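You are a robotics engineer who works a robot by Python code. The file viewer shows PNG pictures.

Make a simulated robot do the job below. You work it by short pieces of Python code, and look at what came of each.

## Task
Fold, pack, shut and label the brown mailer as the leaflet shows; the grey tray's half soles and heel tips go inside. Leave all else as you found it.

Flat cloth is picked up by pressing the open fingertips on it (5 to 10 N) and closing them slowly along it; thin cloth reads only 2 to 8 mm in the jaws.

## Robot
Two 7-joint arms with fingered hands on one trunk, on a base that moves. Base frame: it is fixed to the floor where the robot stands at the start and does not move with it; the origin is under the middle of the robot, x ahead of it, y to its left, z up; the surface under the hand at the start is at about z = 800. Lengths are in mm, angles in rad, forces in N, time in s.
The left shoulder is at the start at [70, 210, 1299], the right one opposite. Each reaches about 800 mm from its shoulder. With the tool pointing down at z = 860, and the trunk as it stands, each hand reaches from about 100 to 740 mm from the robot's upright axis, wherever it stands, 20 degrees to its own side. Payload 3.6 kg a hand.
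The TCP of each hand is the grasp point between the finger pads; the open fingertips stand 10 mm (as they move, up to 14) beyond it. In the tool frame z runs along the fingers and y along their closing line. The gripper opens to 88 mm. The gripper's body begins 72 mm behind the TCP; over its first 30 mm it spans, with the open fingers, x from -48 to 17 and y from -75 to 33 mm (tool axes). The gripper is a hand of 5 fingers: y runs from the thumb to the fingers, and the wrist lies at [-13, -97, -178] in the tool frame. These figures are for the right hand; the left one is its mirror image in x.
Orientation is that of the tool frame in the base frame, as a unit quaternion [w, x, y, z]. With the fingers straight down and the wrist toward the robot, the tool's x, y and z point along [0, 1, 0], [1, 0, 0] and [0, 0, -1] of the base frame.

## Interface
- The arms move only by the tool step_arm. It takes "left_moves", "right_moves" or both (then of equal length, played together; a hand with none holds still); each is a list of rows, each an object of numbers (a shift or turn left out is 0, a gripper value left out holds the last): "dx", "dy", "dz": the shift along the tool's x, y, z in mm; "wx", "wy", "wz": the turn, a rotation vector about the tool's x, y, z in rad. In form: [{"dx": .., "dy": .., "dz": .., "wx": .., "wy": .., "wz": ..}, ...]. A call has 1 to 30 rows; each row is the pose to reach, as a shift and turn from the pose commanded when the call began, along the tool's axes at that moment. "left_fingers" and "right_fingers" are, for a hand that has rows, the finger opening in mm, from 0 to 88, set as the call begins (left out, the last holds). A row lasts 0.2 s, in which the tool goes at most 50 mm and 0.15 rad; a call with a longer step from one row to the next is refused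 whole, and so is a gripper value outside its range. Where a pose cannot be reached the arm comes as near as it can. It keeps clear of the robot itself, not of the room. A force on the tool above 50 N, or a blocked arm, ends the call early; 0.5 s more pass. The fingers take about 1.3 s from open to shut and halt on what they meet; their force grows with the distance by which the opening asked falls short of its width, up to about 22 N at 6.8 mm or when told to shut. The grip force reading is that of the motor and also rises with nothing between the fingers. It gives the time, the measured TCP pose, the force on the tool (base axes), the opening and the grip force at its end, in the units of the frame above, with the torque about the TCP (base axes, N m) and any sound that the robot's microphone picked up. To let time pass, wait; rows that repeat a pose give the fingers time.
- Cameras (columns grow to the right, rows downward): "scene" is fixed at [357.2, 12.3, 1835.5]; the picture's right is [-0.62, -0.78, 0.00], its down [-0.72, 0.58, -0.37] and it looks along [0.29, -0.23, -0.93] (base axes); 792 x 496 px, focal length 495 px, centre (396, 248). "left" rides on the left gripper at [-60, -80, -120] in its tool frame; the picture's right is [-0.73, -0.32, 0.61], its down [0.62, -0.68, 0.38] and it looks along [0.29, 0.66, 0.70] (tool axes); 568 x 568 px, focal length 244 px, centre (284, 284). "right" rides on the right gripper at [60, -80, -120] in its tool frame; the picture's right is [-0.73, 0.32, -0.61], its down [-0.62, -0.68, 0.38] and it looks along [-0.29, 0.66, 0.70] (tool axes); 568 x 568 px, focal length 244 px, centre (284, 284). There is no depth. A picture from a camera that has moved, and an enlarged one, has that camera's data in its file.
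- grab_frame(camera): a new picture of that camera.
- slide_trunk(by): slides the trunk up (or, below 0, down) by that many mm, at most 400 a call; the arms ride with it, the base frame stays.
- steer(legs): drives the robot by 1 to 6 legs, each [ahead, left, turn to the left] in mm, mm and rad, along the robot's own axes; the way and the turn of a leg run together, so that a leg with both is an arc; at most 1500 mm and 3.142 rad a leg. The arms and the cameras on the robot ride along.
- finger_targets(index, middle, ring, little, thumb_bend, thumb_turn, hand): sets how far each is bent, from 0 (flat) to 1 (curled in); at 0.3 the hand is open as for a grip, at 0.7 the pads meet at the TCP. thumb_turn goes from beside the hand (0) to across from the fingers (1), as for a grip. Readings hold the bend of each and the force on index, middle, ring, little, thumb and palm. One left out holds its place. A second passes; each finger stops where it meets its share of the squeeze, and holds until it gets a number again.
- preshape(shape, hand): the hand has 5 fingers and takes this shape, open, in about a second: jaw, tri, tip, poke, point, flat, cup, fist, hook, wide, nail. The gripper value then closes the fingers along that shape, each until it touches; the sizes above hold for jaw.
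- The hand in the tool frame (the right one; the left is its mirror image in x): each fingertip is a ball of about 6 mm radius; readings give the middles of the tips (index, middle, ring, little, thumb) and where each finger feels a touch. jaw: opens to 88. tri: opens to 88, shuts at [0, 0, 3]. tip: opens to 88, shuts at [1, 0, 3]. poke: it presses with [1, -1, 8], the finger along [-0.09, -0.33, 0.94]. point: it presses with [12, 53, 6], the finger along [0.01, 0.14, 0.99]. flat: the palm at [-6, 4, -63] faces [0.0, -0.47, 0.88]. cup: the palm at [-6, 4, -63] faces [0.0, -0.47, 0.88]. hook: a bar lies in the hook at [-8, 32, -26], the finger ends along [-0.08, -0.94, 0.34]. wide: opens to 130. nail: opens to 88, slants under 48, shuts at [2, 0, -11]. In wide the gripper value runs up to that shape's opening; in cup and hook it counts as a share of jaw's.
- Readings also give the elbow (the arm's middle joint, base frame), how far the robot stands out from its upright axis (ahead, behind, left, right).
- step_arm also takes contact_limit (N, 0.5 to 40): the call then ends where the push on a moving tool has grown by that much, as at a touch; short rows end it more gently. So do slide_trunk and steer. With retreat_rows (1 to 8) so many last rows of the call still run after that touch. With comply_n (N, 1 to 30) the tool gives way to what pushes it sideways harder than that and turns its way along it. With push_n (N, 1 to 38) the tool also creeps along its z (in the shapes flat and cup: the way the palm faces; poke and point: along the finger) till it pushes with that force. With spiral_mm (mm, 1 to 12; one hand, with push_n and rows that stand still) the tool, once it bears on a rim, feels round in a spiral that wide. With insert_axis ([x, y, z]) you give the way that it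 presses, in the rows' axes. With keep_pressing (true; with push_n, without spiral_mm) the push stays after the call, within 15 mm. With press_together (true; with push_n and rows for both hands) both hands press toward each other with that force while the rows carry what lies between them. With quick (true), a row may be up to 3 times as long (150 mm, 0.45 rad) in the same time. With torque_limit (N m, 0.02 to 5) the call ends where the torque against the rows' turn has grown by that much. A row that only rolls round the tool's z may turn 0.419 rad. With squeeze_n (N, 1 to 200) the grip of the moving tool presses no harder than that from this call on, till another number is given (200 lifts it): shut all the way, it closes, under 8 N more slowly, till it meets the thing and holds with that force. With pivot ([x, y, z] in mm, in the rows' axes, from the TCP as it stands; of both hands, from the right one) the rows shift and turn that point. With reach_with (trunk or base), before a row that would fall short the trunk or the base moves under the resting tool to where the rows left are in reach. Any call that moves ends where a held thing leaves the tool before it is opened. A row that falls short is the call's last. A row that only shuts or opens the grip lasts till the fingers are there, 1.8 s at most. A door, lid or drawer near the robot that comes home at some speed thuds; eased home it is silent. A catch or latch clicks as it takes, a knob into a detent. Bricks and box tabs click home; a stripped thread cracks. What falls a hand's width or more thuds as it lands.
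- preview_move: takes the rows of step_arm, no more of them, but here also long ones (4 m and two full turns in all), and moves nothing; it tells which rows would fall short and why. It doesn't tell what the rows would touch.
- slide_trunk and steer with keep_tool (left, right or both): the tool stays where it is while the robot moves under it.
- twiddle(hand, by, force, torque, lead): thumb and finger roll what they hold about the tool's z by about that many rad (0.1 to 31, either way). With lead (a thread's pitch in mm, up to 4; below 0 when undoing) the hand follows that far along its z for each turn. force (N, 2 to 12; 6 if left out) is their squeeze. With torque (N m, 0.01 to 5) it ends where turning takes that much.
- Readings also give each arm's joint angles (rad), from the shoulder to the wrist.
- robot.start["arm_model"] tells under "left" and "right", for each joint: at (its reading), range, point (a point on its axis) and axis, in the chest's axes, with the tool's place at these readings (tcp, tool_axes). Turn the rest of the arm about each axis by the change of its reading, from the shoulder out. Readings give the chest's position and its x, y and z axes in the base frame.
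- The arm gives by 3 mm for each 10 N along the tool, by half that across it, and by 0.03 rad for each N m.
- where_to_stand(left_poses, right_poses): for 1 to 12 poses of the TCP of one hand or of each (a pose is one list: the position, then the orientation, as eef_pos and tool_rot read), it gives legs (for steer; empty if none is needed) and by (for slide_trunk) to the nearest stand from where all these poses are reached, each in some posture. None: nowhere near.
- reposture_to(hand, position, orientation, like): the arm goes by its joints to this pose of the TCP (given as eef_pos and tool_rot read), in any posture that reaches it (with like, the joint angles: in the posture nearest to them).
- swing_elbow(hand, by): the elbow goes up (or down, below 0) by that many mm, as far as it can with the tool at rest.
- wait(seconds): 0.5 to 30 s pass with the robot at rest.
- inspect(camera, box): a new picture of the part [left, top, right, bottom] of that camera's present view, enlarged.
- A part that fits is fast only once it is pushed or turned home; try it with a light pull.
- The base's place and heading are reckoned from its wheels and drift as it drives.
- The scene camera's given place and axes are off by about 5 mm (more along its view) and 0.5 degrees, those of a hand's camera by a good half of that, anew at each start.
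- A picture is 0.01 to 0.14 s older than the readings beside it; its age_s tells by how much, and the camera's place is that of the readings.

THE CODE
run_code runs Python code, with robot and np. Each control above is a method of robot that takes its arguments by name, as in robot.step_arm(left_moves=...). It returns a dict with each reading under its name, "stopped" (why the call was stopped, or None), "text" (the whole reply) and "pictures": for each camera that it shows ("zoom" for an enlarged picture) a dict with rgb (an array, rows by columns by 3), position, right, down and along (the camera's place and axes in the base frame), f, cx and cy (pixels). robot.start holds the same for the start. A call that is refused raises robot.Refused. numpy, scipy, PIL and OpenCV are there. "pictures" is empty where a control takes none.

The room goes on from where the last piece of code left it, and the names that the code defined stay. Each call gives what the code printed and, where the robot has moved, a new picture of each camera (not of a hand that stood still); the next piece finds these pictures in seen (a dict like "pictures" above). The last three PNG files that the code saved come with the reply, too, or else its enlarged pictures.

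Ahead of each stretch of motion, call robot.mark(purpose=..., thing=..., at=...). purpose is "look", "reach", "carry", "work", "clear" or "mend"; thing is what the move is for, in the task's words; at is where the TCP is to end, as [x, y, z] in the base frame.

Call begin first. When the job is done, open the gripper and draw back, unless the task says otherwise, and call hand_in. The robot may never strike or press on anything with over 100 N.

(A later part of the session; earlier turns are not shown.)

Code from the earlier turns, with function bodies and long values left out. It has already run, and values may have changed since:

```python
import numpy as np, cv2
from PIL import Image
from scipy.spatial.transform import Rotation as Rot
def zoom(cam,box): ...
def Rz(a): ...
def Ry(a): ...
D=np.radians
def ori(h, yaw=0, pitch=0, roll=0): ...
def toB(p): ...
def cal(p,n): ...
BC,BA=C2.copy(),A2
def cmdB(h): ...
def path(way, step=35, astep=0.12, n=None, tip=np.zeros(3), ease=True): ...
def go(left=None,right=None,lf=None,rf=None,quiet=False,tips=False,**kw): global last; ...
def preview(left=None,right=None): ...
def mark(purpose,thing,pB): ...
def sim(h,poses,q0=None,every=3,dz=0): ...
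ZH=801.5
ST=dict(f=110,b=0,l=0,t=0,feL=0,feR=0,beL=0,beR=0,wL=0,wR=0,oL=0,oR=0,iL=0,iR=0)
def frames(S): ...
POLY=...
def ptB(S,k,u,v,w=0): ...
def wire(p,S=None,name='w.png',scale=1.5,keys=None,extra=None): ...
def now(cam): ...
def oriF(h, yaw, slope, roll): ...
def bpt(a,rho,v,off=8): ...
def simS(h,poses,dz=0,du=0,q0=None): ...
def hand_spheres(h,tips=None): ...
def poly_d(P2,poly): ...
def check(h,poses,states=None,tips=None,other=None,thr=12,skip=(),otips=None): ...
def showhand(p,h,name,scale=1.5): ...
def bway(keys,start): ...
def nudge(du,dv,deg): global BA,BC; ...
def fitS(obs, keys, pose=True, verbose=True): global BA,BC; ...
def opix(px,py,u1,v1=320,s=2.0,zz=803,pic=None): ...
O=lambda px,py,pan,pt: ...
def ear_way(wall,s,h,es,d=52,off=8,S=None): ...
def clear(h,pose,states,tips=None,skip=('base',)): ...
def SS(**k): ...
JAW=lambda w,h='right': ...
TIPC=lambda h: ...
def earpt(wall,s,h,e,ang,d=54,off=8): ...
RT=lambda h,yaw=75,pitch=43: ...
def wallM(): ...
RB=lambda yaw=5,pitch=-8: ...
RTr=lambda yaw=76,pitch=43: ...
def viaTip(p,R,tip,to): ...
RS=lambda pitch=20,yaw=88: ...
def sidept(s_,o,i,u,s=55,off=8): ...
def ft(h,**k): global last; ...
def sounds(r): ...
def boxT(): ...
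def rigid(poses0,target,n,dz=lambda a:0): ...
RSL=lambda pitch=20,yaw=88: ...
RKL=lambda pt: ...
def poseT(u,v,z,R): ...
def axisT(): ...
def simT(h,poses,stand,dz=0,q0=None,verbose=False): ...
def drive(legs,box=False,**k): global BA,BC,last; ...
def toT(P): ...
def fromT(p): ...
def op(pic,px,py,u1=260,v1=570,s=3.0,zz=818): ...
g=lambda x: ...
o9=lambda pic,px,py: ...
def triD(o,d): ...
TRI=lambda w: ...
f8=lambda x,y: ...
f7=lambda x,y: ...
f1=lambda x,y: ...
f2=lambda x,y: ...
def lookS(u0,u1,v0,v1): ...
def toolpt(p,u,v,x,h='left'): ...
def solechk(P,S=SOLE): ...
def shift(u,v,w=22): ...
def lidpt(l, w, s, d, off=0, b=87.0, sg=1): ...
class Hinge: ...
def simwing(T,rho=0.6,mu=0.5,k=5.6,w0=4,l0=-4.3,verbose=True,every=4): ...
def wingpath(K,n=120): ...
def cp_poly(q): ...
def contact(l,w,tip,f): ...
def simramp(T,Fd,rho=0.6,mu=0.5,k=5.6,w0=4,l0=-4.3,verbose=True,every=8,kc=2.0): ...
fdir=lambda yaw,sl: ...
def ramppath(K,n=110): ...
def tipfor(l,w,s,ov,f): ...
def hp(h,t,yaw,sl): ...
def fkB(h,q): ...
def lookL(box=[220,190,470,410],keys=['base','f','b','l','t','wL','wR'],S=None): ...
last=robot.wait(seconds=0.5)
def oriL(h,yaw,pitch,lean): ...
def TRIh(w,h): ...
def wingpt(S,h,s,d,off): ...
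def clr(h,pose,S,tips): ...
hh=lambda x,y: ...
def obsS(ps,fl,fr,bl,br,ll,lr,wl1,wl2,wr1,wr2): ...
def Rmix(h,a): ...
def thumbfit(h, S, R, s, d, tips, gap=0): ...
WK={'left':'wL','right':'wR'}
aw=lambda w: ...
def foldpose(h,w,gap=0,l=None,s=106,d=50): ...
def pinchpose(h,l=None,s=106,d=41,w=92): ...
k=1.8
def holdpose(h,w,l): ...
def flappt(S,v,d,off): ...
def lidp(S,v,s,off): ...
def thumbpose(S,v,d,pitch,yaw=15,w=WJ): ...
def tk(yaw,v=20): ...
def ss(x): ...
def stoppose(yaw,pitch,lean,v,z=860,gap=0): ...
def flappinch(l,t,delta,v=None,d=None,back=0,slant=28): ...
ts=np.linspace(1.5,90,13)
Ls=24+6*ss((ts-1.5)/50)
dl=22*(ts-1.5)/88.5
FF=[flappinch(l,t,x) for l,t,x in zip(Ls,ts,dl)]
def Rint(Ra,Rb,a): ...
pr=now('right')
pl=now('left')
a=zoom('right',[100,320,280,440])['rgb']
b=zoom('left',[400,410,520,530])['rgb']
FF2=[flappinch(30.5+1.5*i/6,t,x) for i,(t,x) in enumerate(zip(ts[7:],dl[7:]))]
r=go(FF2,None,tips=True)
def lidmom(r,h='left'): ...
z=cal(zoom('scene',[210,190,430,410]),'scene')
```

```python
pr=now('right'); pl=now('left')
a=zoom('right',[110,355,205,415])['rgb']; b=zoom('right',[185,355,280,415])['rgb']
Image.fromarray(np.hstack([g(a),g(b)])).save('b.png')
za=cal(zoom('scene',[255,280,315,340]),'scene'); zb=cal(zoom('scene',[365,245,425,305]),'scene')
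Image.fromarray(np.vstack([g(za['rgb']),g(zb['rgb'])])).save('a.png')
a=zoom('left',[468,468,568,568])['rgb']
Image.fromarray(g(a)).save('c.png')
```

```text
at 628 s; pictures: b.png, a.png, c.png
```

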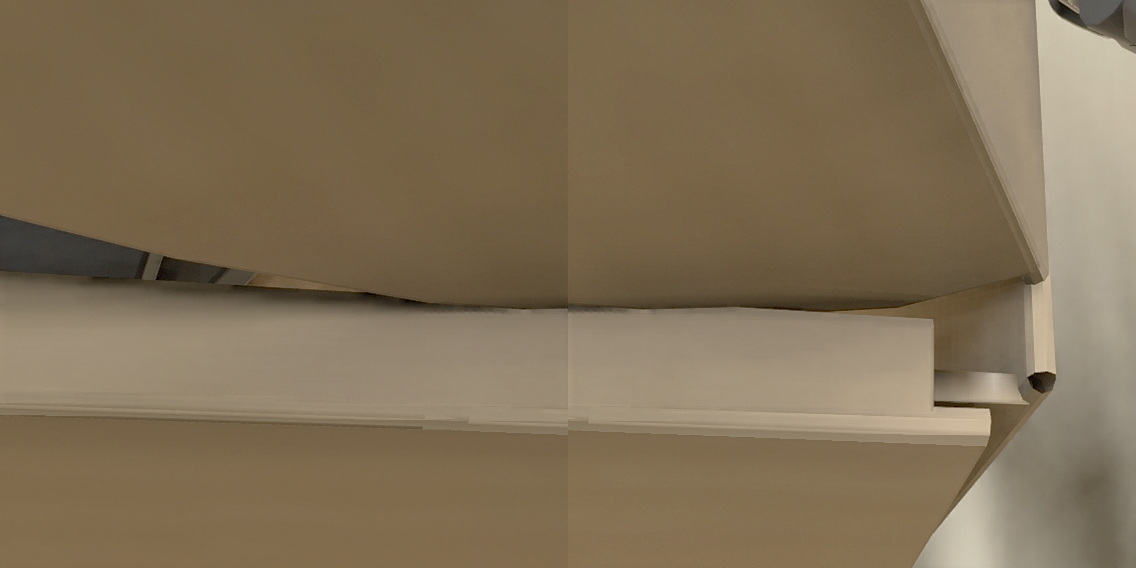

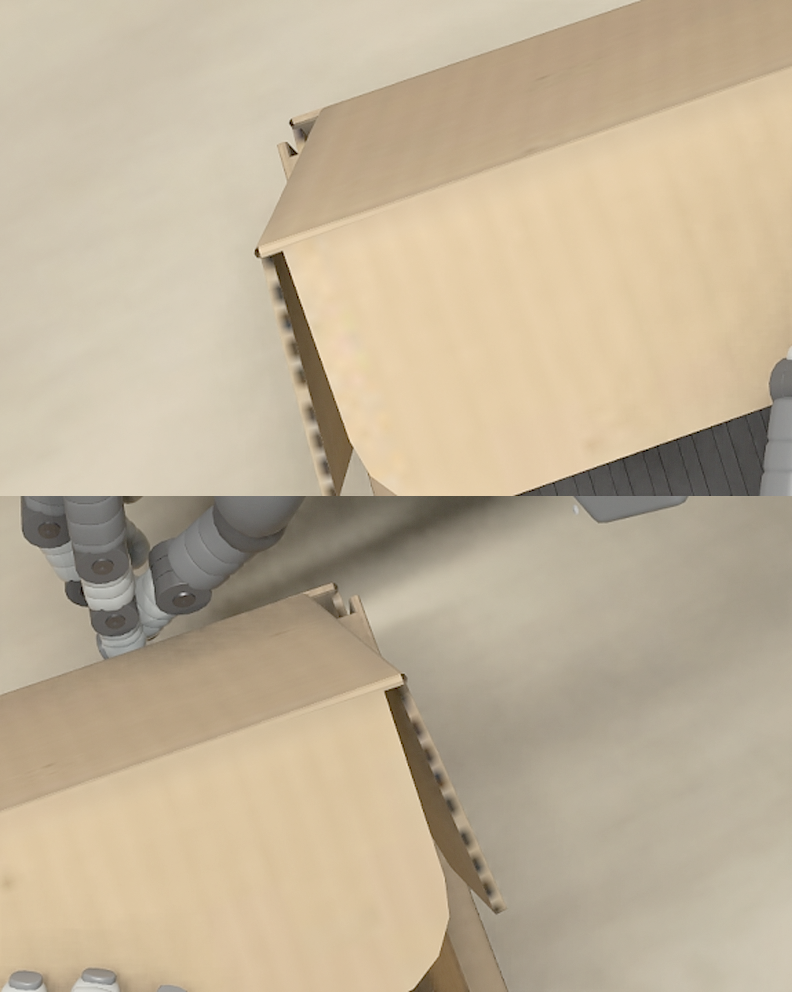

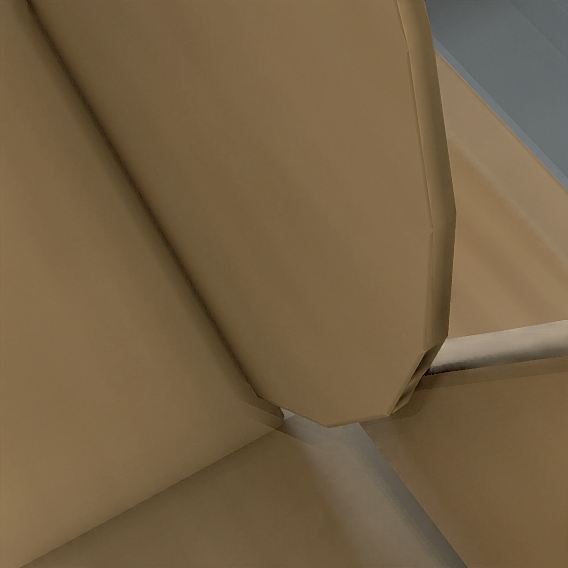

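```python
zc=cal(zoom('scene',[265,305,325,365]),'scene')
obs=[(za,(259,250),'l',(311.7,115)),(zb,(403,680-496),'l',(311.7,-115)),(zb,(501,910-496),'wR',(283.5,-176)),(z,(538/k,611/k),'wL',(283.5,176)),(za,(293,122),'b',(152.2,122.7)),(zb,(335,587-496),'b',(152.2,-122.7))]
fitS(obs,['l','wL','wR'],pose=True)
fitS([(z,(603/k,762/k),'oL',(-83,197,-1)),(z,(1111/k,571/k),'oR',(-83,-197,-1))]+obs,['l','wL','wR','b'],pose=True)
Image.fromarray(g(zc['rgb'])).save('a.png')
wire(z,name='w.png',scale=1.8,keys=['l','t','wL','wR','oL','oR'])
```

```text
box in table frame [19.2  0.7] -6.29
{'l': 30.4, 'wL': 82.6, 'wR': 82.6} res mm [0.7 0.4 0.2 0.3 0.1 0.3]
box in table frame [17.1  0.9] -6.06
{'l': 32.2, 'wL': 82.4, 'wR': 82.8, 'b': 86.1} res mm [1.6 1.6 1.  0.6 0.6 0.2 0.5 0.3]
at 628 s; pictures: a.png, w.png
```

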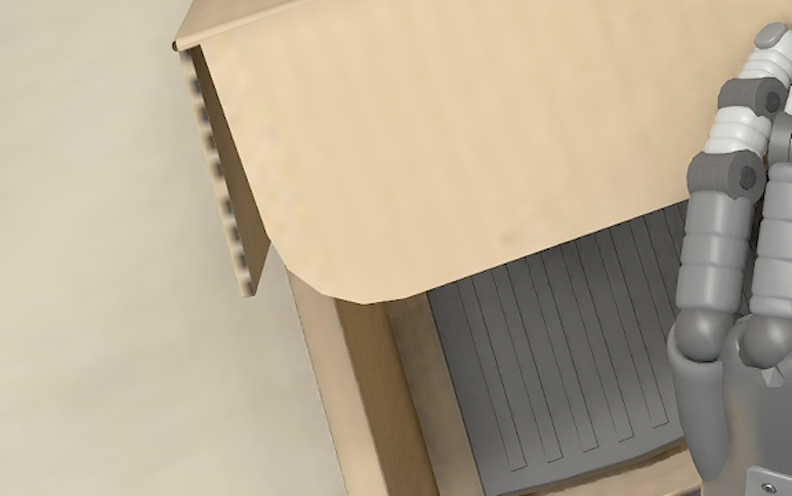

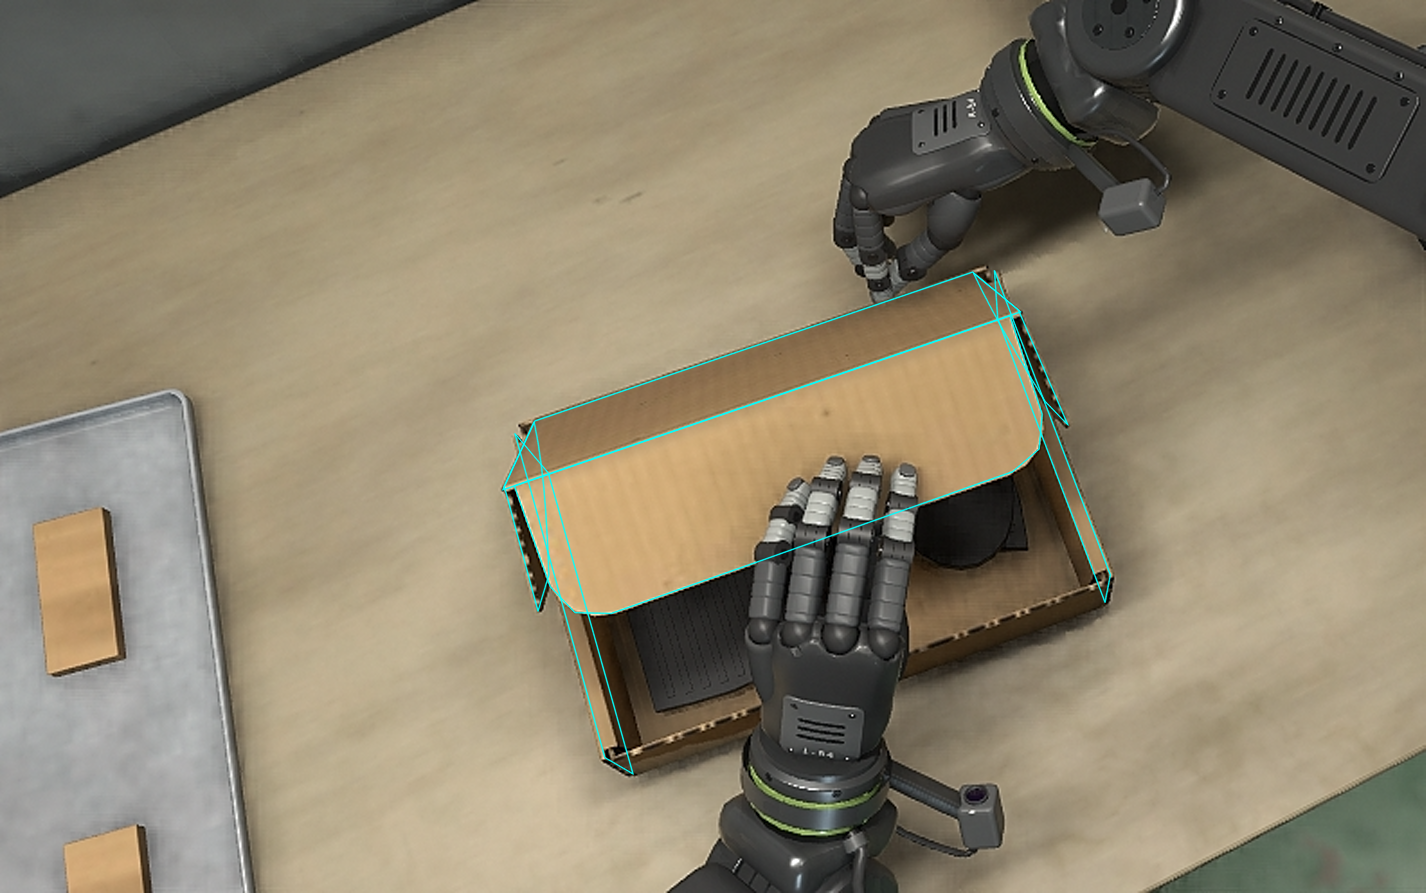

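```python
def flappath(states,s0):
    p0,R0_=cmdB('left'); pa,Ra=flappinch(*s0); dR=Rot.from_matrix(Ra.T@R0_).as_rotvec()
    return [(flappinch(*s)[0]+p0-pa,flappinch(*s)[1]@Rot.from_rotvec(dR).as_matrix()) for s in states]
s0=(33.8,90,22)
sts=[(33.8+10*a,90-12*a,22) for a in(0.2,0.4,0.6,0.8,1)]
P=flappath(sts,s0); print([p.round(1) for p,R in P], (P[-1][0]+P[-1][1]@[13,-97,-178]).round())
mark('work','lid',P[-1][0])
r=go(P,None,tips=True,contact_limit=7)
lidmom(r)
z=cal(zoom('scene',[210,190,430,410]),'scene')
wire(z,SS(l=43,t=78),name='w.png',scale=1.8,keys=['l','t','wL','wR'])
```

```text
[array([-41.5, -37.8, 984.5]), array([-46.3, -37.8, 981.8]), array([-51. , -37.8, 978.9]), array([-55.6, -37.8, 975.9]), array([-60.1, -37.8, 972.7])] [-200.   59.  861.]
t=629.4 stopped=stopped in row 4 (left hand): the force on the tool changed by as much as was asked; the commanded pose now lies on the row's line, as far along as the tool got
 left: pB=[-48.9 -38.9 987.7] fB=[-4.8 -1.2  9. ] w=0.3 ff=[7.0, 9.0, 4.5, 4.9, 15.6, 0.0] q=[ 0.4   0.38 -1.46  1.47 -2.23 -1.28  2.48]
   tipsB=[(-49.7, -46.0, 989.6), (-41.9, -33.3, 993.8), (-37.9, -19.2, 994.8), (-40.8, -2.3, 993.0), (-45.7, -38.6, 979.6)]
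 right: pB=[ 98.6 -74.3 865.1] fB=[-0.4 -0.1 -0.4] w=0.0 ff=[0.0, 0.0, 0.1, 0.0, 0.0, 0.0] q=[ 0.96  0.51 -1.36  0.88  2.29 -0.95 -1.16]
   tipsB=[(93.9, -68.8, 864.4), (105.8, -74.4, 858.8), (119.9, -78.8, 856.8), (134.8, -84.0, 860.8), (97.9, -74.7, 864.7)]
  left_touch: [[-5.2, -1.3, 3.9], [12.9, 2.6, 9.1], [24.5, 2.8, 2.9], [37.7, 1.2, -6.3], [0.1, -6.1, -3.1]]
  left joints allow a turn about the tool's z of: [2.443, -1.047]
  stopped in row 4 (left hand): the force on the tool changed by as much as was asked; the commanded pose now lies on the row's line, as far along as the tool got
closing moment at lid hinge 0.33  at flap crease 0.32
at 629 s; pictures: scene, left, w.png
```

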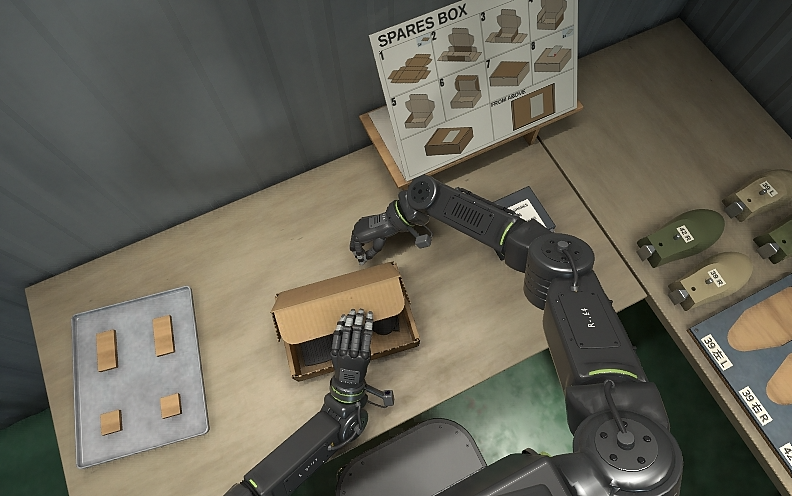

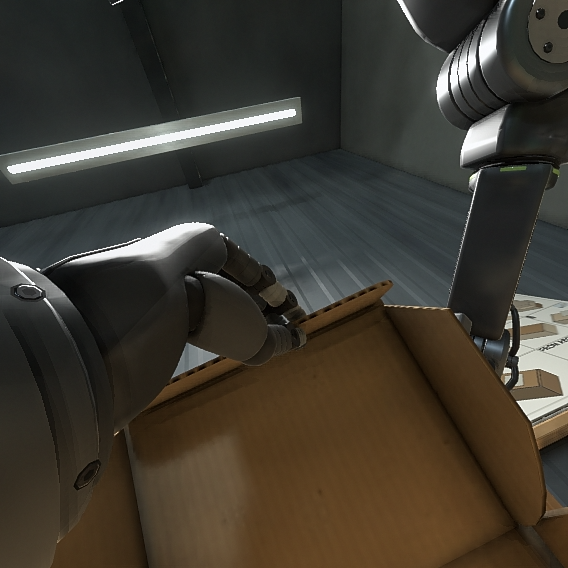

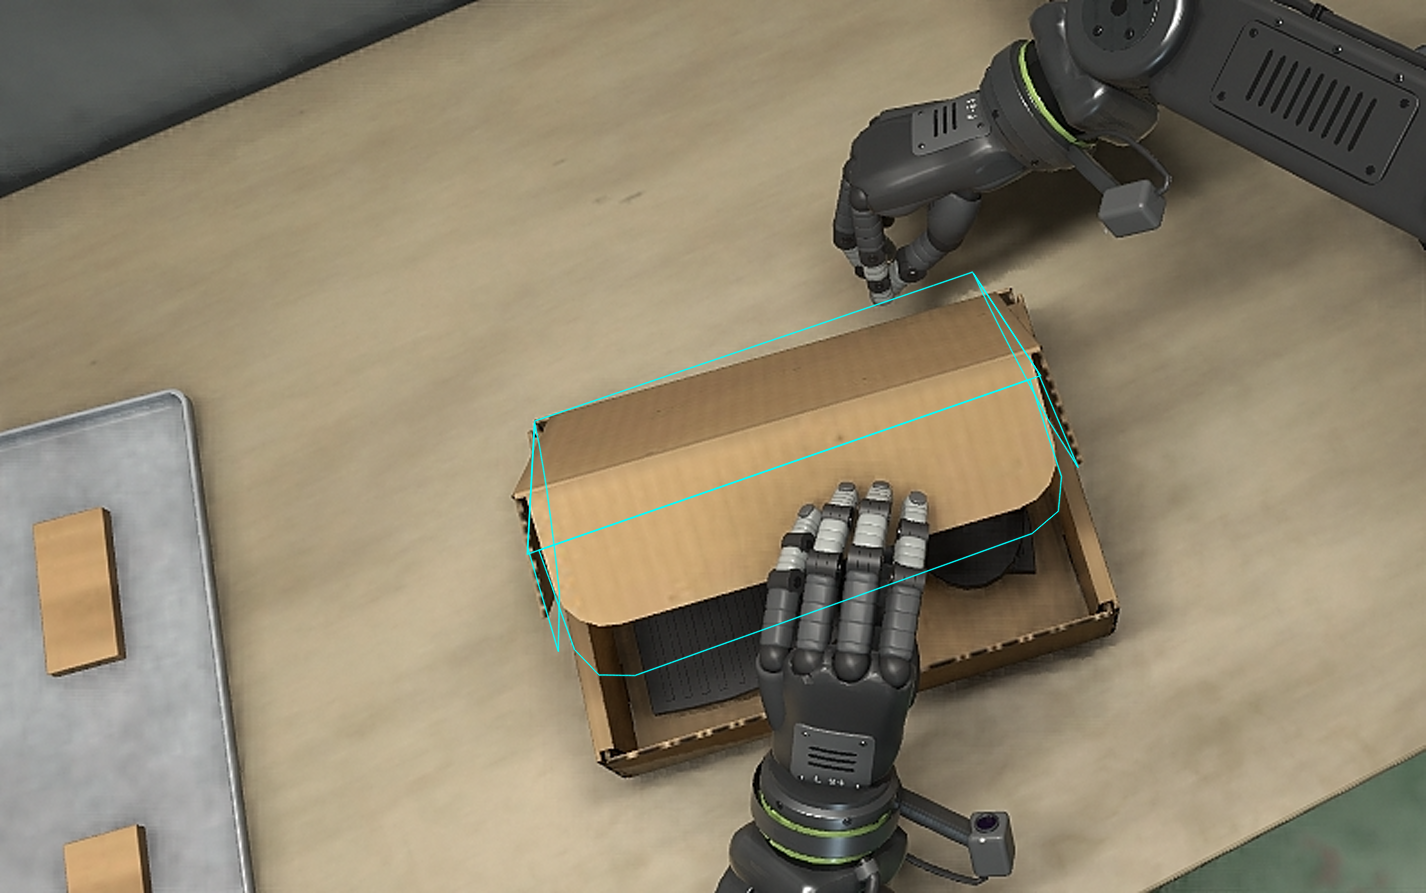

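```python
obs=[(z,(597/k,762/k),'oL',(-83,197,-1)),(z,(1119/k,606/k),'oR',(-83,-197,-1)),(z,(513/k,495/k),'l',(311.7,115)),(z,(1040/k,348/k),'l',(311.7,-115)),(z,(537/k,421/k),'b',(152.2,122.7)),(z,(1012/k,290/k),'b',(152.2,-122.7))]
ST['b']=87
fitS(obs,['l'])
pL,RL=cmdB('left'); print(pL.round(1),toB(last['left_eef_pos']).round(1))
Rb=Ry(D(10))@RL
REL=[(pL+[-2,0,7],Rint(RL,Rb,0.25)),(pL+[-10,0,16],Rint(RL,Rb,0.55)),(pL+[-26,2,24],Rint(RL,Rb,0.8)),(pL+[-45,8,27],Rb)]
mark('clear','tuck flap',REL[-1][0])
r=go(REL,None,lf=40,squeeze_n=200,tips=True)
z=cal(zoom('scene',[210,190,430,410]),'scene')
Image.fromarray(cv2.resize(z['rgb'],None,fx=1.8,fy=1.8,interpolation=cv2.INTER_CUBIC)).save('s.png')
```

```text
box in table frame [ 9.3 -0.9] -9.65
{'l': 32.1} res mm [1.3 0.4 0.1 0.6 1.  0.6]
[-38.9 -38.9 987.7] [-38.9 -38.9 987.7]
t=630.7 stopped=None
 left: pB=[ -79.   -27.2 1014.1] fB=[-0.3 -0.7 -0.1] w=34.1 ff=[0.0, 0.1, 0.1, 0.1, 0.0, 0.1] q=[ 0.29  0.56 -1.43  1.86 -2.05 -1.08  2.29]
   tipsB=[(-77.3, -33.5, 1039.1), (-70.8, -20.8, 1038.4), (-67.7, -6.9, 1037.0), (-70.3, 9.7, 1042.0), (-78.3, -28.0, 987.7)]
 right: pB=[112.3 -65.3 864.5] fB=[ 0.8 -0.4  0. ] w=0.0 ff=[0.0, 0.0, 0.1, 0.0, 0.1, 0.0] q=[ 0.96  0.51 -1.36  0.89  2.29 -0.95 -1.15]
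   tipsB=[(107.2, -60.1, 863.8), (119.4, -65.0, 858.2), (133.8, -68.5, 856.2), (148.9, -72.8, 860.1), (111.5, -65.7, 864.1)]
  left joints allow a turn about the tool's z of: [2.618, -3.316]
at 631 s; pictures: scene, left, s.png
```

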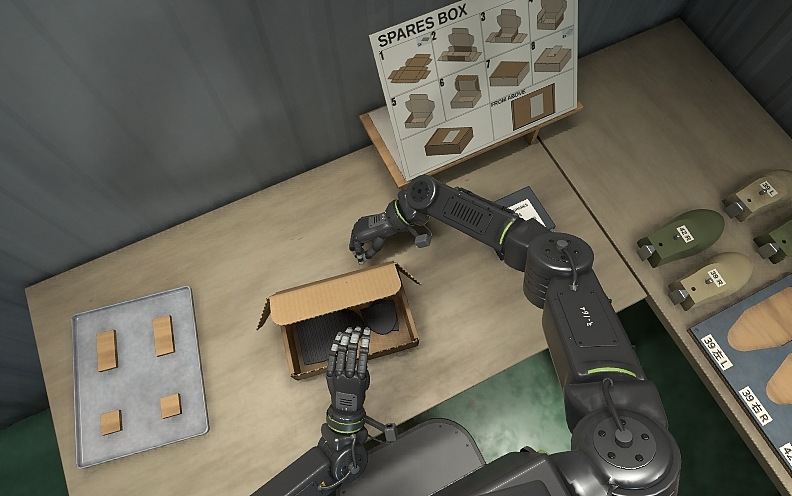

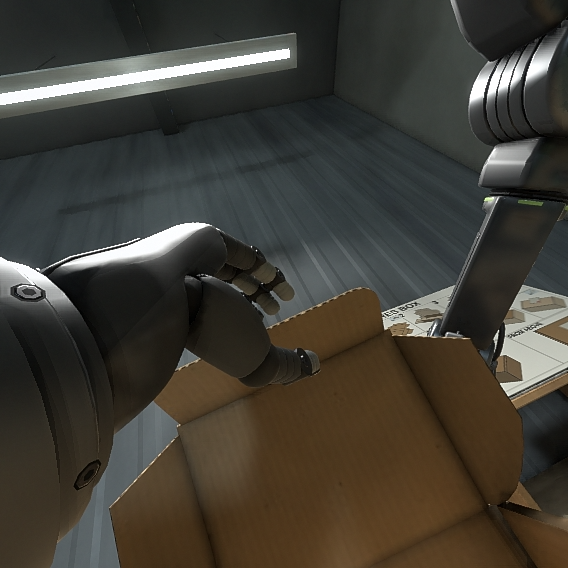

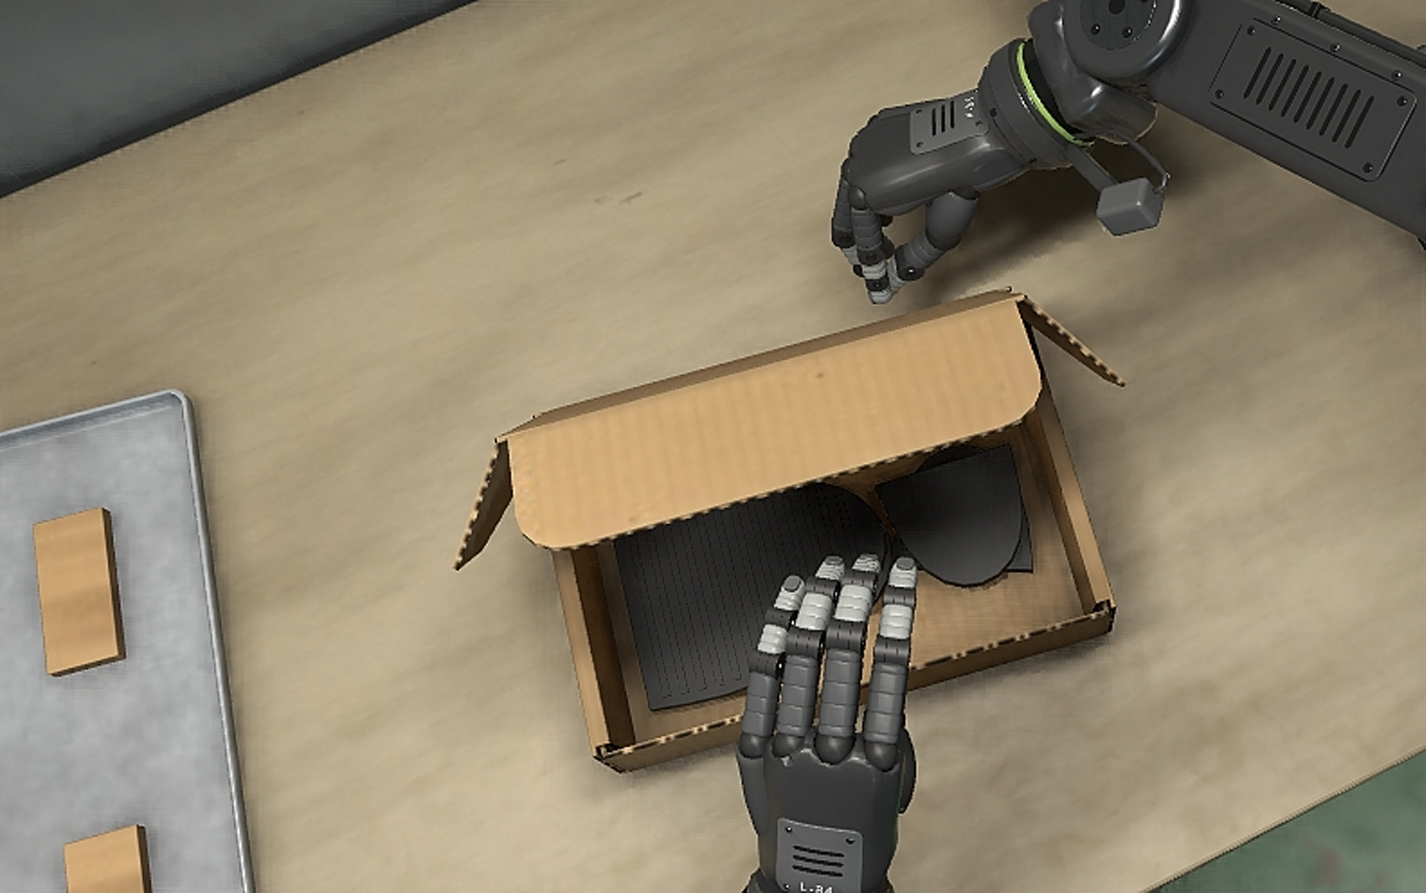

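```python
obs=[(z,(594/k,759/k),'oL',(-83,197,-1)),(z,(1114/k,603/k),'oR',(-83,-197,-1)),(z,(497/k,438/k),'l',(311.7,115)),(z,(1027/k,296/k),'l',(311.7,-115)),(z,(535/k,417/k),'b',(152.2,122.7)),(z,(1009/k,289/k),'b',(152.2,-122.7)),
 (z,(457/k,568/k),'wL',(283.5,176)),(z,(1124/k,383/k),'wR',(283.5,-176)),(z,(556/k,548/k),'t',(376.5,90)),(z,(1002/k,426/k),'t',(376.5,-90))]
pl=now('left'); obs+=[(pl,(110,511),'wL',(283.5,176)),(pl,(390,333),'l',(311.7,-115)),(pl,(358,288),'t',(376.5,-90))]
ST.update(l=23,t=44,wL=45,wR=45)
fitS(obs,['l','t','wL','wR'])
wire(z,name='w.png',scale=1.8,keys=['l','t','wL','wR','oL','oR'])
def phiof(S): return 180-S['b']-S['l']
WS=56
def sidegrip(h,l,w,pitch,lam=12,s=98,d=45,gap=0,slant=0):
    S=SS(l=l,**{WK[h]:w}); R=Ry(D(phiof(S)-lam))@Rz(-(1 if h=='right' else -1)*D(slant))@ori(h,90,pitch)
    T=JAW(WS,h); return wingpt(S,h,s,d,8.5+gap)-R@T[4],R
def fclr(h,P_,S,tips):
    nm,C,Rr=hand_spheres(h,tips); p,R=P_; X=p+C@R.T; F=frames(S); out={}
    for key in('l','t',WK[h],'oL' if h=='left' else 'oR','f','b'):
        Y=(np.c_[X,np.ones(len(X))]@np.linalg.inv(F[key]).T)[:,:3]; d=np.hypot(poly_d(Y[:,:2],POLY[key]).clip(0),Y[:,2]-ZH)-1.5-Rr
        for i,n_ in enumerate(nm):
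            if n_ not in out or d[i]<out[n_][0]: out[n_]=(round(float(d[i]),1),key)
    return {a:b for a,b in out.items() if b[0]<12}
for l,w,pi in[(ST['l'],46,50),(ST['l'],70,52),(ST['l'],95,54),(52,95,52),(52,95,50)]:
    P_=sidegrip('right',l,w,pi,slant=15); print(l,w,pi,P_[0].round(),(P_[0]+P_[1]@[-13,-97,-178]).round(),fclr('right',P_,SS(l=l,wR=w),JAW(WS,'right')))
    simS('right',[P_]*3); simS('left',[sidegrip('left',l,w,pi,slant=15)]*3,q0=np.array([0.8,0.8,-1.0,1.5,1.2,-1.0,0.5])*[1,1,1,1,1,1,-1])
```

```text
box in table frame [11.8  0.1] -9.92
{'l': 24.5, 't': 45.3, 'wL': 54.9, 'wR': 54.4} res mm [2.4 0.3 1.8 1.1 1.  0.3 1.  0.2 4.9 1.5 1.8 2.7 4.3]
24.5 46 50 [  50. -133.  964.] [  62. -328. 1019.] {'thumb tip': (-0.0, 'wR')}
right dz 0 du 0 err [0. 0.] min [ 0.3   0.69 -0.6   1.44  2.06 -1.09 -0.61] max [ 0.38  0.81 -0.38  1.44  2.26 -0.97 -0.52]
left dz 0 du 0 err [0.05 0.  ] min [ 0.82  0.46 -0.87  0.84  2.23 -1.38 -0.77] max [ 0.83  0.46 -0.85  0.85  2.24 -1.38 -0.77]
24.5 70 52 [  39. -120.  960.] [  45. -316. 1011.] {'index tip': (5.9, 'l'), 'middle tip': (8.7, 'l'), 'thumb tip': (0.0, 'wR')}
right dz 0 du 0 err [0. 0.] min [ 0.23  0.66 -0.58  1.51  2.02 -1.04 -0.61] max [ 0.32  0.8  -0.34  1.51  2.25 -0.9  -0.51]
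left dz 0 du 0 err [0.03 0.  ] min [ 0.73  0.48 -0.8   0.98  2.2  -1.31 -0.73] max [ 0.73  0.49 -0.79  0.98  2.21 -1.31 -0.73]
24.5 95 54 [  33. -102.  958.] [  33. -299. 1006.] {'index tip': (1.1, 'l'), 'middle tip': (3.9, 'l'), 'ring tip': (8.3, 'l'), 'thumb tip': (0.0, 'wR')}
right dz 0 du 0 err [0. 0.] min [ 0.19  0.62 -0.57  1.55  1.97 -0.99 -0.6 ] max [ 0.29  0.77 -0.32  1.55  2.22 -0.83 -0.49]
left dz 0 du 0 err [0.03 0.  ] min [ 0.66  0.48 -0.74  1.07  2.17 -1.25 -0.7 ] max [ 0.66  0.48 -0.74  1.07  2.17 -1.25 -0.7 ]
52 95 52 [  -1. -101.  924.] [ -19. -297.  972.] {'index tip': (-0.3, 'l'), 'middle tip': (2.5, 'l'), 'ring tip': (7.0, 'l'), 'thumb tip': (0.0, 'wR')}
right dz 0 du 0 err [0. 0.] min [-0.02  0.53 -0.42  1.65  1.95 -0.96 -1.16] max [ 0.05  0.7  -0.2   1.65  2.19 -0.79 -1.04]
left dz 0 du 0 err [0.02 0.  ] min [ 0.44  0.51 -0.62  1.24  2.14 -1.19 -1.2 ] max [ 0.45  0.52 -0.6   1.24  2.16 -1.18 -1.19]
52 95 50 [  -1. -100.  923.] [ -15. -295.  977.] {'index tip': (-1.7, 'l'), 'middle tip': (1.2, 'l'), 'ring tip': (5.7, 'l'), 'thumb tip': (0.0, 'wR')}
right dz 0 du 0 err [0. 0.] min [ 0.    0.56 -0.47  1.65  1.94 -0.94 -1.13] max [ 0.08  0.73 -0.24  1.65  2.19 -0.77 -1.01]
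left dz 0 du 0 err [0.02 0.  ] min [ 0.46  0.52 -0.65  1.25  2.13 -1.18 -1.18] max [ 0.47  0.53 -0.63  1.25  2.14 -1.17 -1.17]
at 631 s; pictures: w.png
```

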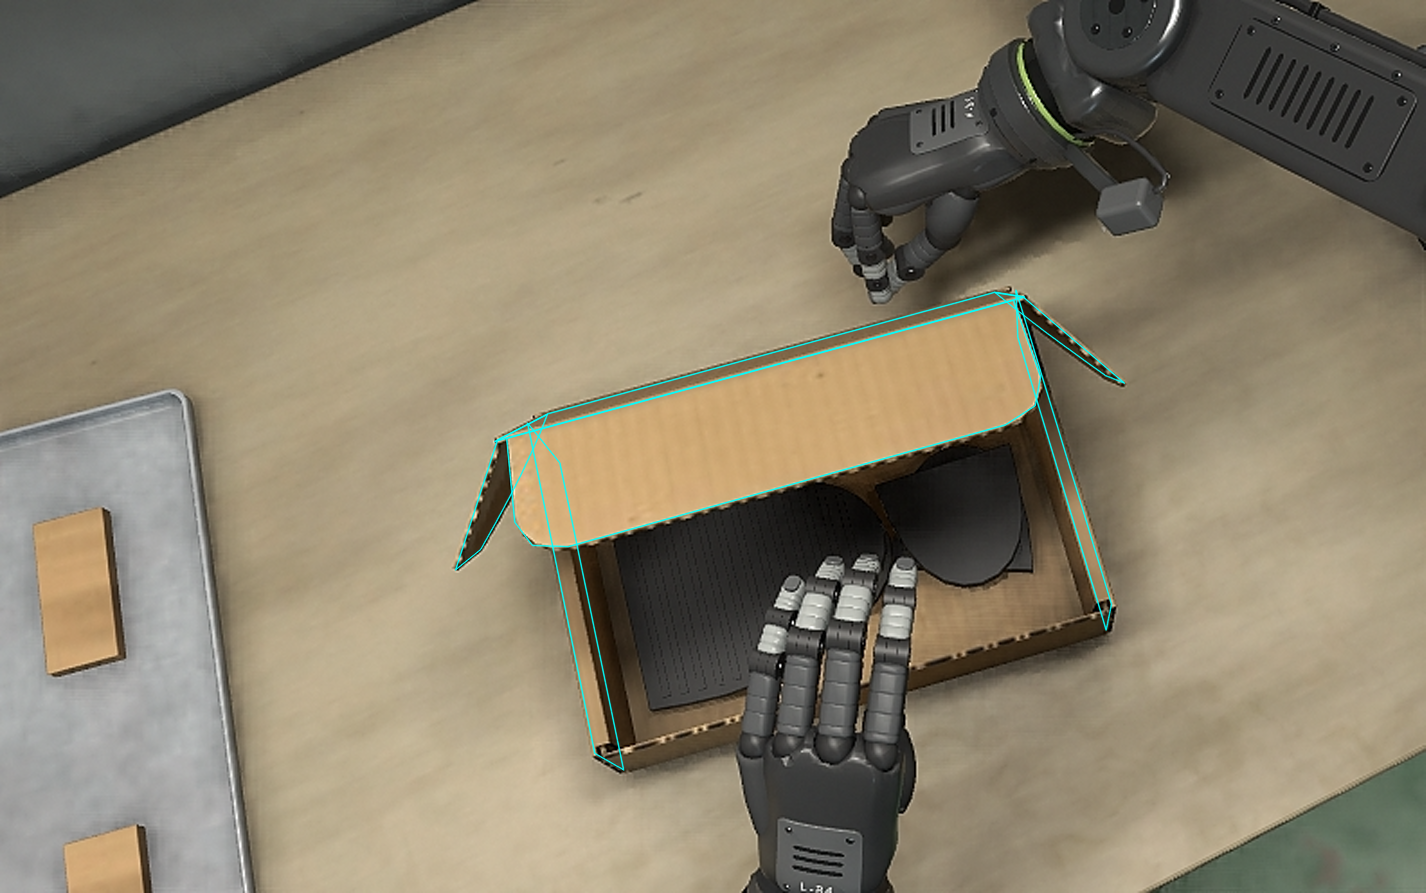

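```python
fitS(obs[:8],['l','wL','wR'])
ST['t']=45
l0=ST['l']
for lam,sl,pi in[(35,20,60),(30,25,58),(25,25,56),(40,15,66),(30,15,60)]:
    print(lam,sl,pi)
    for l,w in[(l0,55),(l0,95),(55,95)]:
        P_=sidegrip('left',l,w,pi,lam=lam,slant=sl); print('  ',l,w,P_[0].round(),(P_[0]+P_[1]@[13,-97,-178]).round(),fclr('left',P_,SS(l=l,wL=w),JAW(WS,'left')))
    P_=sidegrip('left',l0,55,pi,lam=lam,slant=sl)
    print('   turn from now',np.degrees(np.linalg.norm(Rot.from_matrix(cmdB('left')[1].T@P_[1]).as_rotvec())).round(),end=' ')
    P2=sidegrip('left',55,95,pi,lam=lam,slant=sl)
    print('turn to corner',np.degrees(np.linalg.norm(Rot.from_matrix(oriL('left',20,0,10).T@P2[1]).as_rotvec())).round())
    simS('left',[P_]*3,q0=np.array([0.8,0.8,-1.0,1.5,1.2,-1.0,-0.5]))
```

```text
box in table frame [11.2 -0.4] -9.89
{'l': 24.0, 'wL': 55.0, 'wR': 55.3} res mm [1.9 0.8 0.8 0.8 0.9 0.8 0.3 0.1]
35 20 60
   24.0 55 [ 42. 133. 974.] [  -3.  328. 1011.] {'thumb tip': (-0.0, 'wL')}
   24.0 95 [ 29. 105. 970.] [ -16.  300. 1006.] {'index tip': (-1.4, 'l'), 'index': (6.6, 'l'), 'middle tip': (6.2, 'l'), 'thumb tip': (-0.0, 'wL')}
   55 95 [-13. 105. 927.] [-70. 300. 935.] {'index tip': (-1.4, 'l'), 'index': (6.6, 'l'), 'middle tip': (6.2, 'l'), 'thumb tip': (0.0, 'wL')}
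   turn from now 72.0 turn to corner 70.0
left dz 0 du 0 err [0.02 0.  ] min [ 0.47  0.5  -0.49  1.25  2.11 -1.17 -1.04] max [ 0.48  0.52 -0.46  1.25  2.15 -1.15 -1.02]
30 25 58
   24.0 55 [ 44. 133. 971.] [  -5.  322. 1027.] {'thumb tip': (-0.0, 'wL')}
   24.0 95 [ 32. 105. 966.] [ -18.  294. 1022.] {'index tip': (1.6, 'l'), 'index': (9.5, 'wL'), 'middle tip': (8.0, 'l'), 'thumb tip': (-0.0, 'wL')}
   55 95 [ -9. 105. 925.] [-80. 294. 947.] {'index tip': (1.6, 'l'), 'index': (9.5, 'wL'), 'middle tip': (8.0, 'l'), 'thumb tip': (0.0, 'wL')}
   turn from now 75.0 turn to corner 63.0
left dz 0 du 0 err [0.01 0.  ] min [ 0.47  0.54 -0.54  1.33  2.01 -1.08 -0.86] max [ 0.49  0.56 -0.49  1.33  2.06 -1.05 -0.85]
25 25 56
   24.0 55 [ 46. 132. 968.] [   6.  320. 1033.] {'thumb tip': (-0.0, 'wL')}
   24.0 95 [ 33. 104. 963.] [  -6.  292. 1028.] {'index tip': (2.2, 'l'), 'middle tip': (7.6, 'l'), 'thumb tip': (-0.0, 'wL')}
   55 95 [ -6. 104. 923.] [-74. 292. 959.] {'index tip': (2.2, 'l'), 'middle tip': (7.6, 'l'), 'thumb tip': (0.0, 'wL')}
   turn from now 80.0 turn to corner 59.0
left dz 0 du 0 err [0.01 0.  ] min [ 0.54  0.56 -0.61  1.29  2.01 -1.09 -0.77] max [ 0.55  0.57 -0.58  1.29  2.04 -1.08 -0.75]
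40 15 66
   24.0 55 [ 38. 136. 979.] [ -4. 335. 984.] {'index tip': (9.6, 'wL'), 'thumb tip': (-0.0, 'wL')}
   24.0 95 [ 26. 108. 974.] [-17. 306. 979.] {'index tip': (-4.4, 'l'), 'index': (2.0, 'l'), 'middle tip': (4.2, 'l'), 'thumb tip': (-0.0, 'wL')}
   55 95 [-18. 108. 928.] [-57. 306. 911.] {'index tip': (-4.4, 'l'), 'index': (2.0, 'l'), 'middle tip': (4.2, 'l'), 'thumb tip': (0.0, 'wL')}
   turn from now 68.0 turn to corner 80.0
left dz 0 du 0 err [0.03 0.  ] min [ 0.46  0.44 -0.42  1.14  2.23 -1.28 -1.22] max [ 0.46  0.45 -0.4   1.14  2.26 -1.27 -1.21]
30 15 60
   24.0 55 [ 42. 133. 973.] [  15.  332. 1002.] {'thumb tip': (-0.0, 'wL')}
   24.0 95 [ 30. 105. 968.] [  2. 304. 997.] {'index tip': (-0.7, 'l'), 'index': (8.7, 'l'), 'middle tip': (6.1, 'l'), 'thumb tip': (-0.0, 'wL')}
   55 95 [-12. 105. 926.] [-51. 304. 937.] {'index tip': (-0.7, 'l'), 'index': (8.7, 'l'), 'middle tip': (6.1, 'l'), 'thumb tip': (0.0, 'wL')}
   turn from now 78.0 turn to corner 72.0
left dz 0 du 0 err [0.03 0.  ] min [ 0.56  0.49 -0.56  1.11  2.2  -1.26 -1.02] max [ 0.56  0.49 -0.54  1.11  2.21 -1.25 -1.01]
at 631 s; pictures: none, as the robot has not moved
```

```python
SGP={'left':dict(lam=25,slant=25),'right':dict(lam=12,slant=15)}; SPI={'left':57,'right':52.5}
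def sg(h,l,w,gap=0): return sidegrip(h,l,w,SPI[h],d=48-5*(w-55)/40,gap=gap,**SGP[h])
pL,RL=cmdB('left'); pR,RR=cmdB('right')
A={h:sg(h,l0,55,gap=2) for h in SGP}; A2={h:sg(h,l0,55,gap=24) for h in SGP}
wayL=[(pL,RL),(np.array([-92,70,1008.]),Rint(RL,A['left'][1],0.25)),(np.array([-62,175,992.]),Rint(RL,A['left'][1],0.65)),(np.array([25,192,980.]),Rint(RL,A['left'][1],0.95)),A2['left'],A['left']]
wayR=[(pR,RR),(np.array([122,-100,895.]),Rint(RR,A['right'][1],0.3)),(np.array([95,-150,945.]),Rint(RR,A['right'][1],0.8)),A2['right'],A['right']]
n=max(len(path(wayL)),len(path(wayR))); print(n)
AL=path(wayL,n=n); AR=path(wayR,n=n)
check('left',AL[:-2],tips=JAW(56,'left'),thr=22); check('right',AR[:-2],tips=JAW(56,'right'),thr=22)
ws=np.linspace(55,96,7)[1:]; FW={h:[sg(h,l0,w) for w in ws] for h in SGP}
lsq=l0+(55-l0)*np.array([.08,.22,.4,.58,.76,.91,1]); LW={h:[sg(h,l,96) for l in lsq] for h in SGP}
q=sim('left',AL+FW['left']+LW['left'],every=4); sim('right',AR+FW['right']+LW['right'],every=4)
check('right',LW['right'],states=[SS(l=l,wR=96,wL=96) for l in lsq],tips=JAW(56,'right'),other=LW['left'],otips=JAW(56,'left'),thr=30)
check('left',LW['left'],states=[SS(l=l,wR=96,wL=96) for l in lsq],tips=JAW(56,'left'),other=LW['right'],otips=JAW(56,'right'),thr=30)
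preview(AL+FW['left']+LW['left'],AR+FW['right']+LW['right'])
```

```text
17
left 15 rows: {}
right 15 rows: {'b': (7.0, 0, 'thumb tip'), 'l': (10.6, 1, 'thumb tip'), 'beR': (13.1, 2, 'thumb tip'), 'wR': (13.0, 2, 'thumb tip'), 'oR': (15.5, 3, 'thumb tip'), 'sR': (18.1, 2, 'thumb tip'), 'iR': (18.1, 2, 'thumb tip')}
0 [ 0.32  0.64 -1.46  1.91 -2.04 -1.07  2.33] 0.0 0.0 elb [-361.  337. 1031.] wr [-249.   85.  933.]
4 [ 0.57  1.06 -1.62  2.07 -1.93 -0.93  2.73] 0.0 0.0 elb [-368.  429. 1131.] wr [-245.  215.  973.]
7 [ 1.47  1.04 -2.57  2.06 -1.73 -1.04  3.  ] 16.0 0.07 elb [-298.  446. 1239.] wr [-222.  286. 1007.]
8 [ 1.52  1.07 -2.57  2.1  -1.68 -0.92  3.  ] 31.3 0.14 elb [-303.  449. 1248.] wr [-217.  286. 1021.]
9 [ 1.58  1.07 -2.57  2.12 -1.61 -0.8   3.  ] 43.3 0.21 elb [-303.  450. 1257.] wr [-207.  283. 1037.]
10 [ 1.65  1.05 -2.57  2.14 -1.5  -0.68  3.  ] 53.8 0.27 elb [-296.  448. 1269.] wr [-190.  279. 1054.]
12 [ 0.54  0.92 -0.85  1.47 -0.6   0.85  2.04] 0.0 0.0 elb [-337.  412. 1116.] wr [ -57.  376. 1037.]
16 [ 0.96  0.79 -1.41  1.29 -0.33  0.81  1.98] 0.0 0.0 elb [-257.  393. 1148.] wr [   2.  324. 1031.]
20 [ 0.99  0.79 -1.51  1.37 -0.24  0.72  1.93] 0.0 0.0 elb [-254.  394. 1153.] wr [  -7.  302. 1027.]
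24 [ 0.91  0.81 -1.45  1.43 -0.22  0.67  1.76] 0.0 0.0 elb [-268.  396. 1141.] wr [ -25.  292. 1015.]
28 [ 0.6   0.8  -1.17  1.45 -0.21  0.74  1.26] 0.0 0.0 elb [-314.  388. 1095.] wr [-69. 292. 965.]
29 [ 0.56  0.79 -1.13  1.44 -0.22  0.76  1.2 ] 0.0 0.0 elb [-318.  385. 1089.] wr [-74. 292. 957.]
0 [ 0.84  0.48 -1.04  0.86  2.03 -1.07 -1.08] 0.0 0.0 elb [-103. -327. 1101.] wr [ 150. -223.  998.]
4 [ 0.77  0.5  -0.81  0.84  2.   -1.19 -1.01] 0.0 0.0 elb [-113. -339. 1094.] wr [ 156. -267. 1004.]
8 [ 0.65  0.61 -0.66  0.99  2.09 -1.21 -0.86] 0.0 0.0 elb [-140. -378. 1086.] wr [ 136. -319. 1009.]
12 [ 0.42  0.69 -0.45  1.26  2.1  -1.15 -0.65] 0.0 0.0 elb [-187. -410. 1067.] wr [  93. -344. 1016.]
16 [ 0.23  0.67 -0.31  1.48  2.03 -1.07 -0.51] 0.0 0.0 elb [-228. -415. 1047.] wr [  50. -329. 1013.]
20 [ 0.21  0.63 -0.33  1.53  1.98 -1.03 -0.48] 0.0 0.0 elb [-233. -407. 1039.] wr [  41. -307. 1010.]
24 [ 0.15  0.6  -0.29  1.58  1.95 -0.99 -0.59] 0.0 0.0 elb [-248. -402. 1030.] wr [  24. -297. 1003.]
28 [-0.02  0.51 -0.18  1.65  1.94 -0.97 -1.04] 0.0 0.0 elb [-294. -389. 1010.] wr [ -19. -297.  972.]
29 [-0.04  0.49 -0.17  1.65  1.94 -0.98 -1.11] 0.0 0.0 elb [-300. -386. 1007.] wr [ -24. -297.  967.]
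right 7 rows: {'l': (2.1, 0, 'index tip'), 'feR': (25.0, 6, 'thumb tip'), 'wR': (0.0, 0, 'thumb tip'), 'oR': (17.7, 6, 'thumb tip'), 'sR': (16.8, 6, 'thumb tip'), 'iR': (16.8, 6, 'thumb tip')}
left 7 rows: {'l': (4.7, 0, 'index tip'), 't': (23.0, 6, 'index'), 'feL': (25.0, 6, 'thumb tip'), 'wL': (0.0, 0, 'thumb tip'), 'oL': (17.7, 6, 'thumb tip'), 'sL': (16.8, 6, 'thumb tip'), 'iL': (16.8, 6, 'thumb tip')}
left hand would fall short: row 7, 8, 9, 10, 11, 12, 13, 14, 15, 16, 17, 18, 19, 20, 21, 22, 23, 24, 25, 26, 27, 28, 29, 30 (row 7: joint 7 at its end (1 is at the shoulder); short by 8.0 mm and 0.035 rad; another posture of the arm reaches the last pose; with reach_with the robot looks for a place from which the rows are in reach)
left fingertips at the last pose, as now bent (base frame): [[652.0, 36.0, 938.0], [666.0, 37.0, 934.0], [679.0, 40.0, 933.0], [694.0, 47.0, 939.0], [646.0, 67.0, 898.0]]
right fingertips at the last pose, as now bent (base frame): [[575.0, -130.0, 923.0], [583.0, -139.0, 917.0], [594.0, -149.0, 914.0], [602.0, -163.0, 916.0], [576.0, -136.0, 921.0]]
at 631 s; pictures: scene
```

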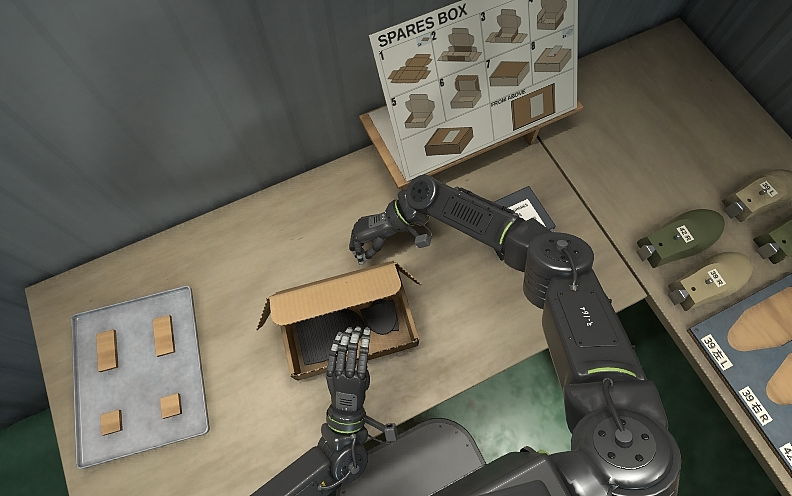

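```python
import io,contextlib
def prev1(L=None,R=None):
    s=io.StringIO()
    with contextlib.redirect_stdout(s): preview(L,R)
    return s.getvalue().split('\n')[0][:230]
best=None
for ya,pi in[(35,50),(40,40),(45,30),(50,20),(55,10)]:
    Rm=oriL('left',ya,pi,0)
    wayL=[(pL,RL),(np.array([-85,75,1010.]),Rint(RL,Rm,0.7)),(np.array([-60,165,992.]),Rm),(np.array([25,192,980.]),Rint(Rm,A['left'][1],0.65)),A2['left'],A['left']]
    AL=path(wayL); print(ya,pi,len(AL),prev1(AL+FW['left'][2::3]+LW['left'][3::3]))
    q=simS('left',AL); print('   end',q.round(2))
    check('left',AL[:-2],tips=JAW(56,'left'),thr=18)
```

```text
35 50 18 left hand would fall short: row 10, 11, 12, 13, 14, 15, 16, 17, 18, 19, 20, 21, 22 (row 10: joint 7 at its end (1 is at the shoulder); short by 15.0 mm and 0.105 rad; another posture of the arm reaches the last pose; with reach_wi
left dz 0 du 0 err [47.82  0.26] min [ 0.3   0.62 -2.57  1.21 -2.01 -1.04  1.99] max [ 1.74  1.28 -0.84  2.22 -0.34  0.89  3.  ]
   end [ 0.95  0.79 -1.39  1.29 -0.34  0.81  1.99]
left 16 rows: {}
40 40 18 left hand would fall short: row 10, 11, 12, 13, 14, 15, 16, 17, 18, 19, 20, 21, 22 (row 10: joint 7 at its end (1 is at the shoulder); short by 6.0 mm and 0.035 rad; another posture of the arm reaches the last pose; with reach_wit
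left dz 0 du 0 err [28.41  0.15] min [ 0.27  0.61 -2.57  1.2  -2.01 -1.03  1.98] max [ 1.74  1.3  -0.85  2.28 -0.32  0.88  3.  ]
   end [ 0.97  0.79 -1.42  1.29 -0.32  0.81  1.98]
left 16 rows: {}
45 30 19 every row is in reach
left dz 0 du 0 err [0.02 0.  ] min [ 0.23  0.59 -1.64  1.21 -2.01 -1.03  1.48] max [ 1.03  1.3  -1.04  2.33 -0.24  0.87  2.24]
   end [ 1.01  0.79 -1.5   1.29 -0.24  0.8   1.93]
left 17 rows: {'t': (14.2, 7, 'little tip'), 'wL': (16.7, 12, 'index tip')}
50 20 21 every row is in reach
left dz 0 du 0 err [0.02 0.  ] min [ 0.24  0.59 -2.45  1.21 -2.01 -1.03  0.58] max [ 1.82  1.27 -1.12  2.36  0.61  0.87  2.24]
   end [ 1.02  0.79 -1.51  1.29 -0.23  0.79  1.92]
left 19 rows: {'t': (10.2, 9, 'ring'), 'wL': (13.3, 13, 'middle tip')}
55 10 24 every row is in reach
left dz 0 du 0 err [0.01 0.  ] min [ 0.24  0.56 -1.69  1.21 -2.01 -1.14 -0.82] max [ 1.19  1.24 -0.56  2.38  2.06 -0.29  2.24]
   end [ 0.53  0.56 -0.56  1.29  2.02 -1.09 -0.77]
left 22 rows: {'t': (7.3, 11, 'ring'), 'wL': (7.7, 16, 'index tip')}
at 631 s; pictures: scene
```

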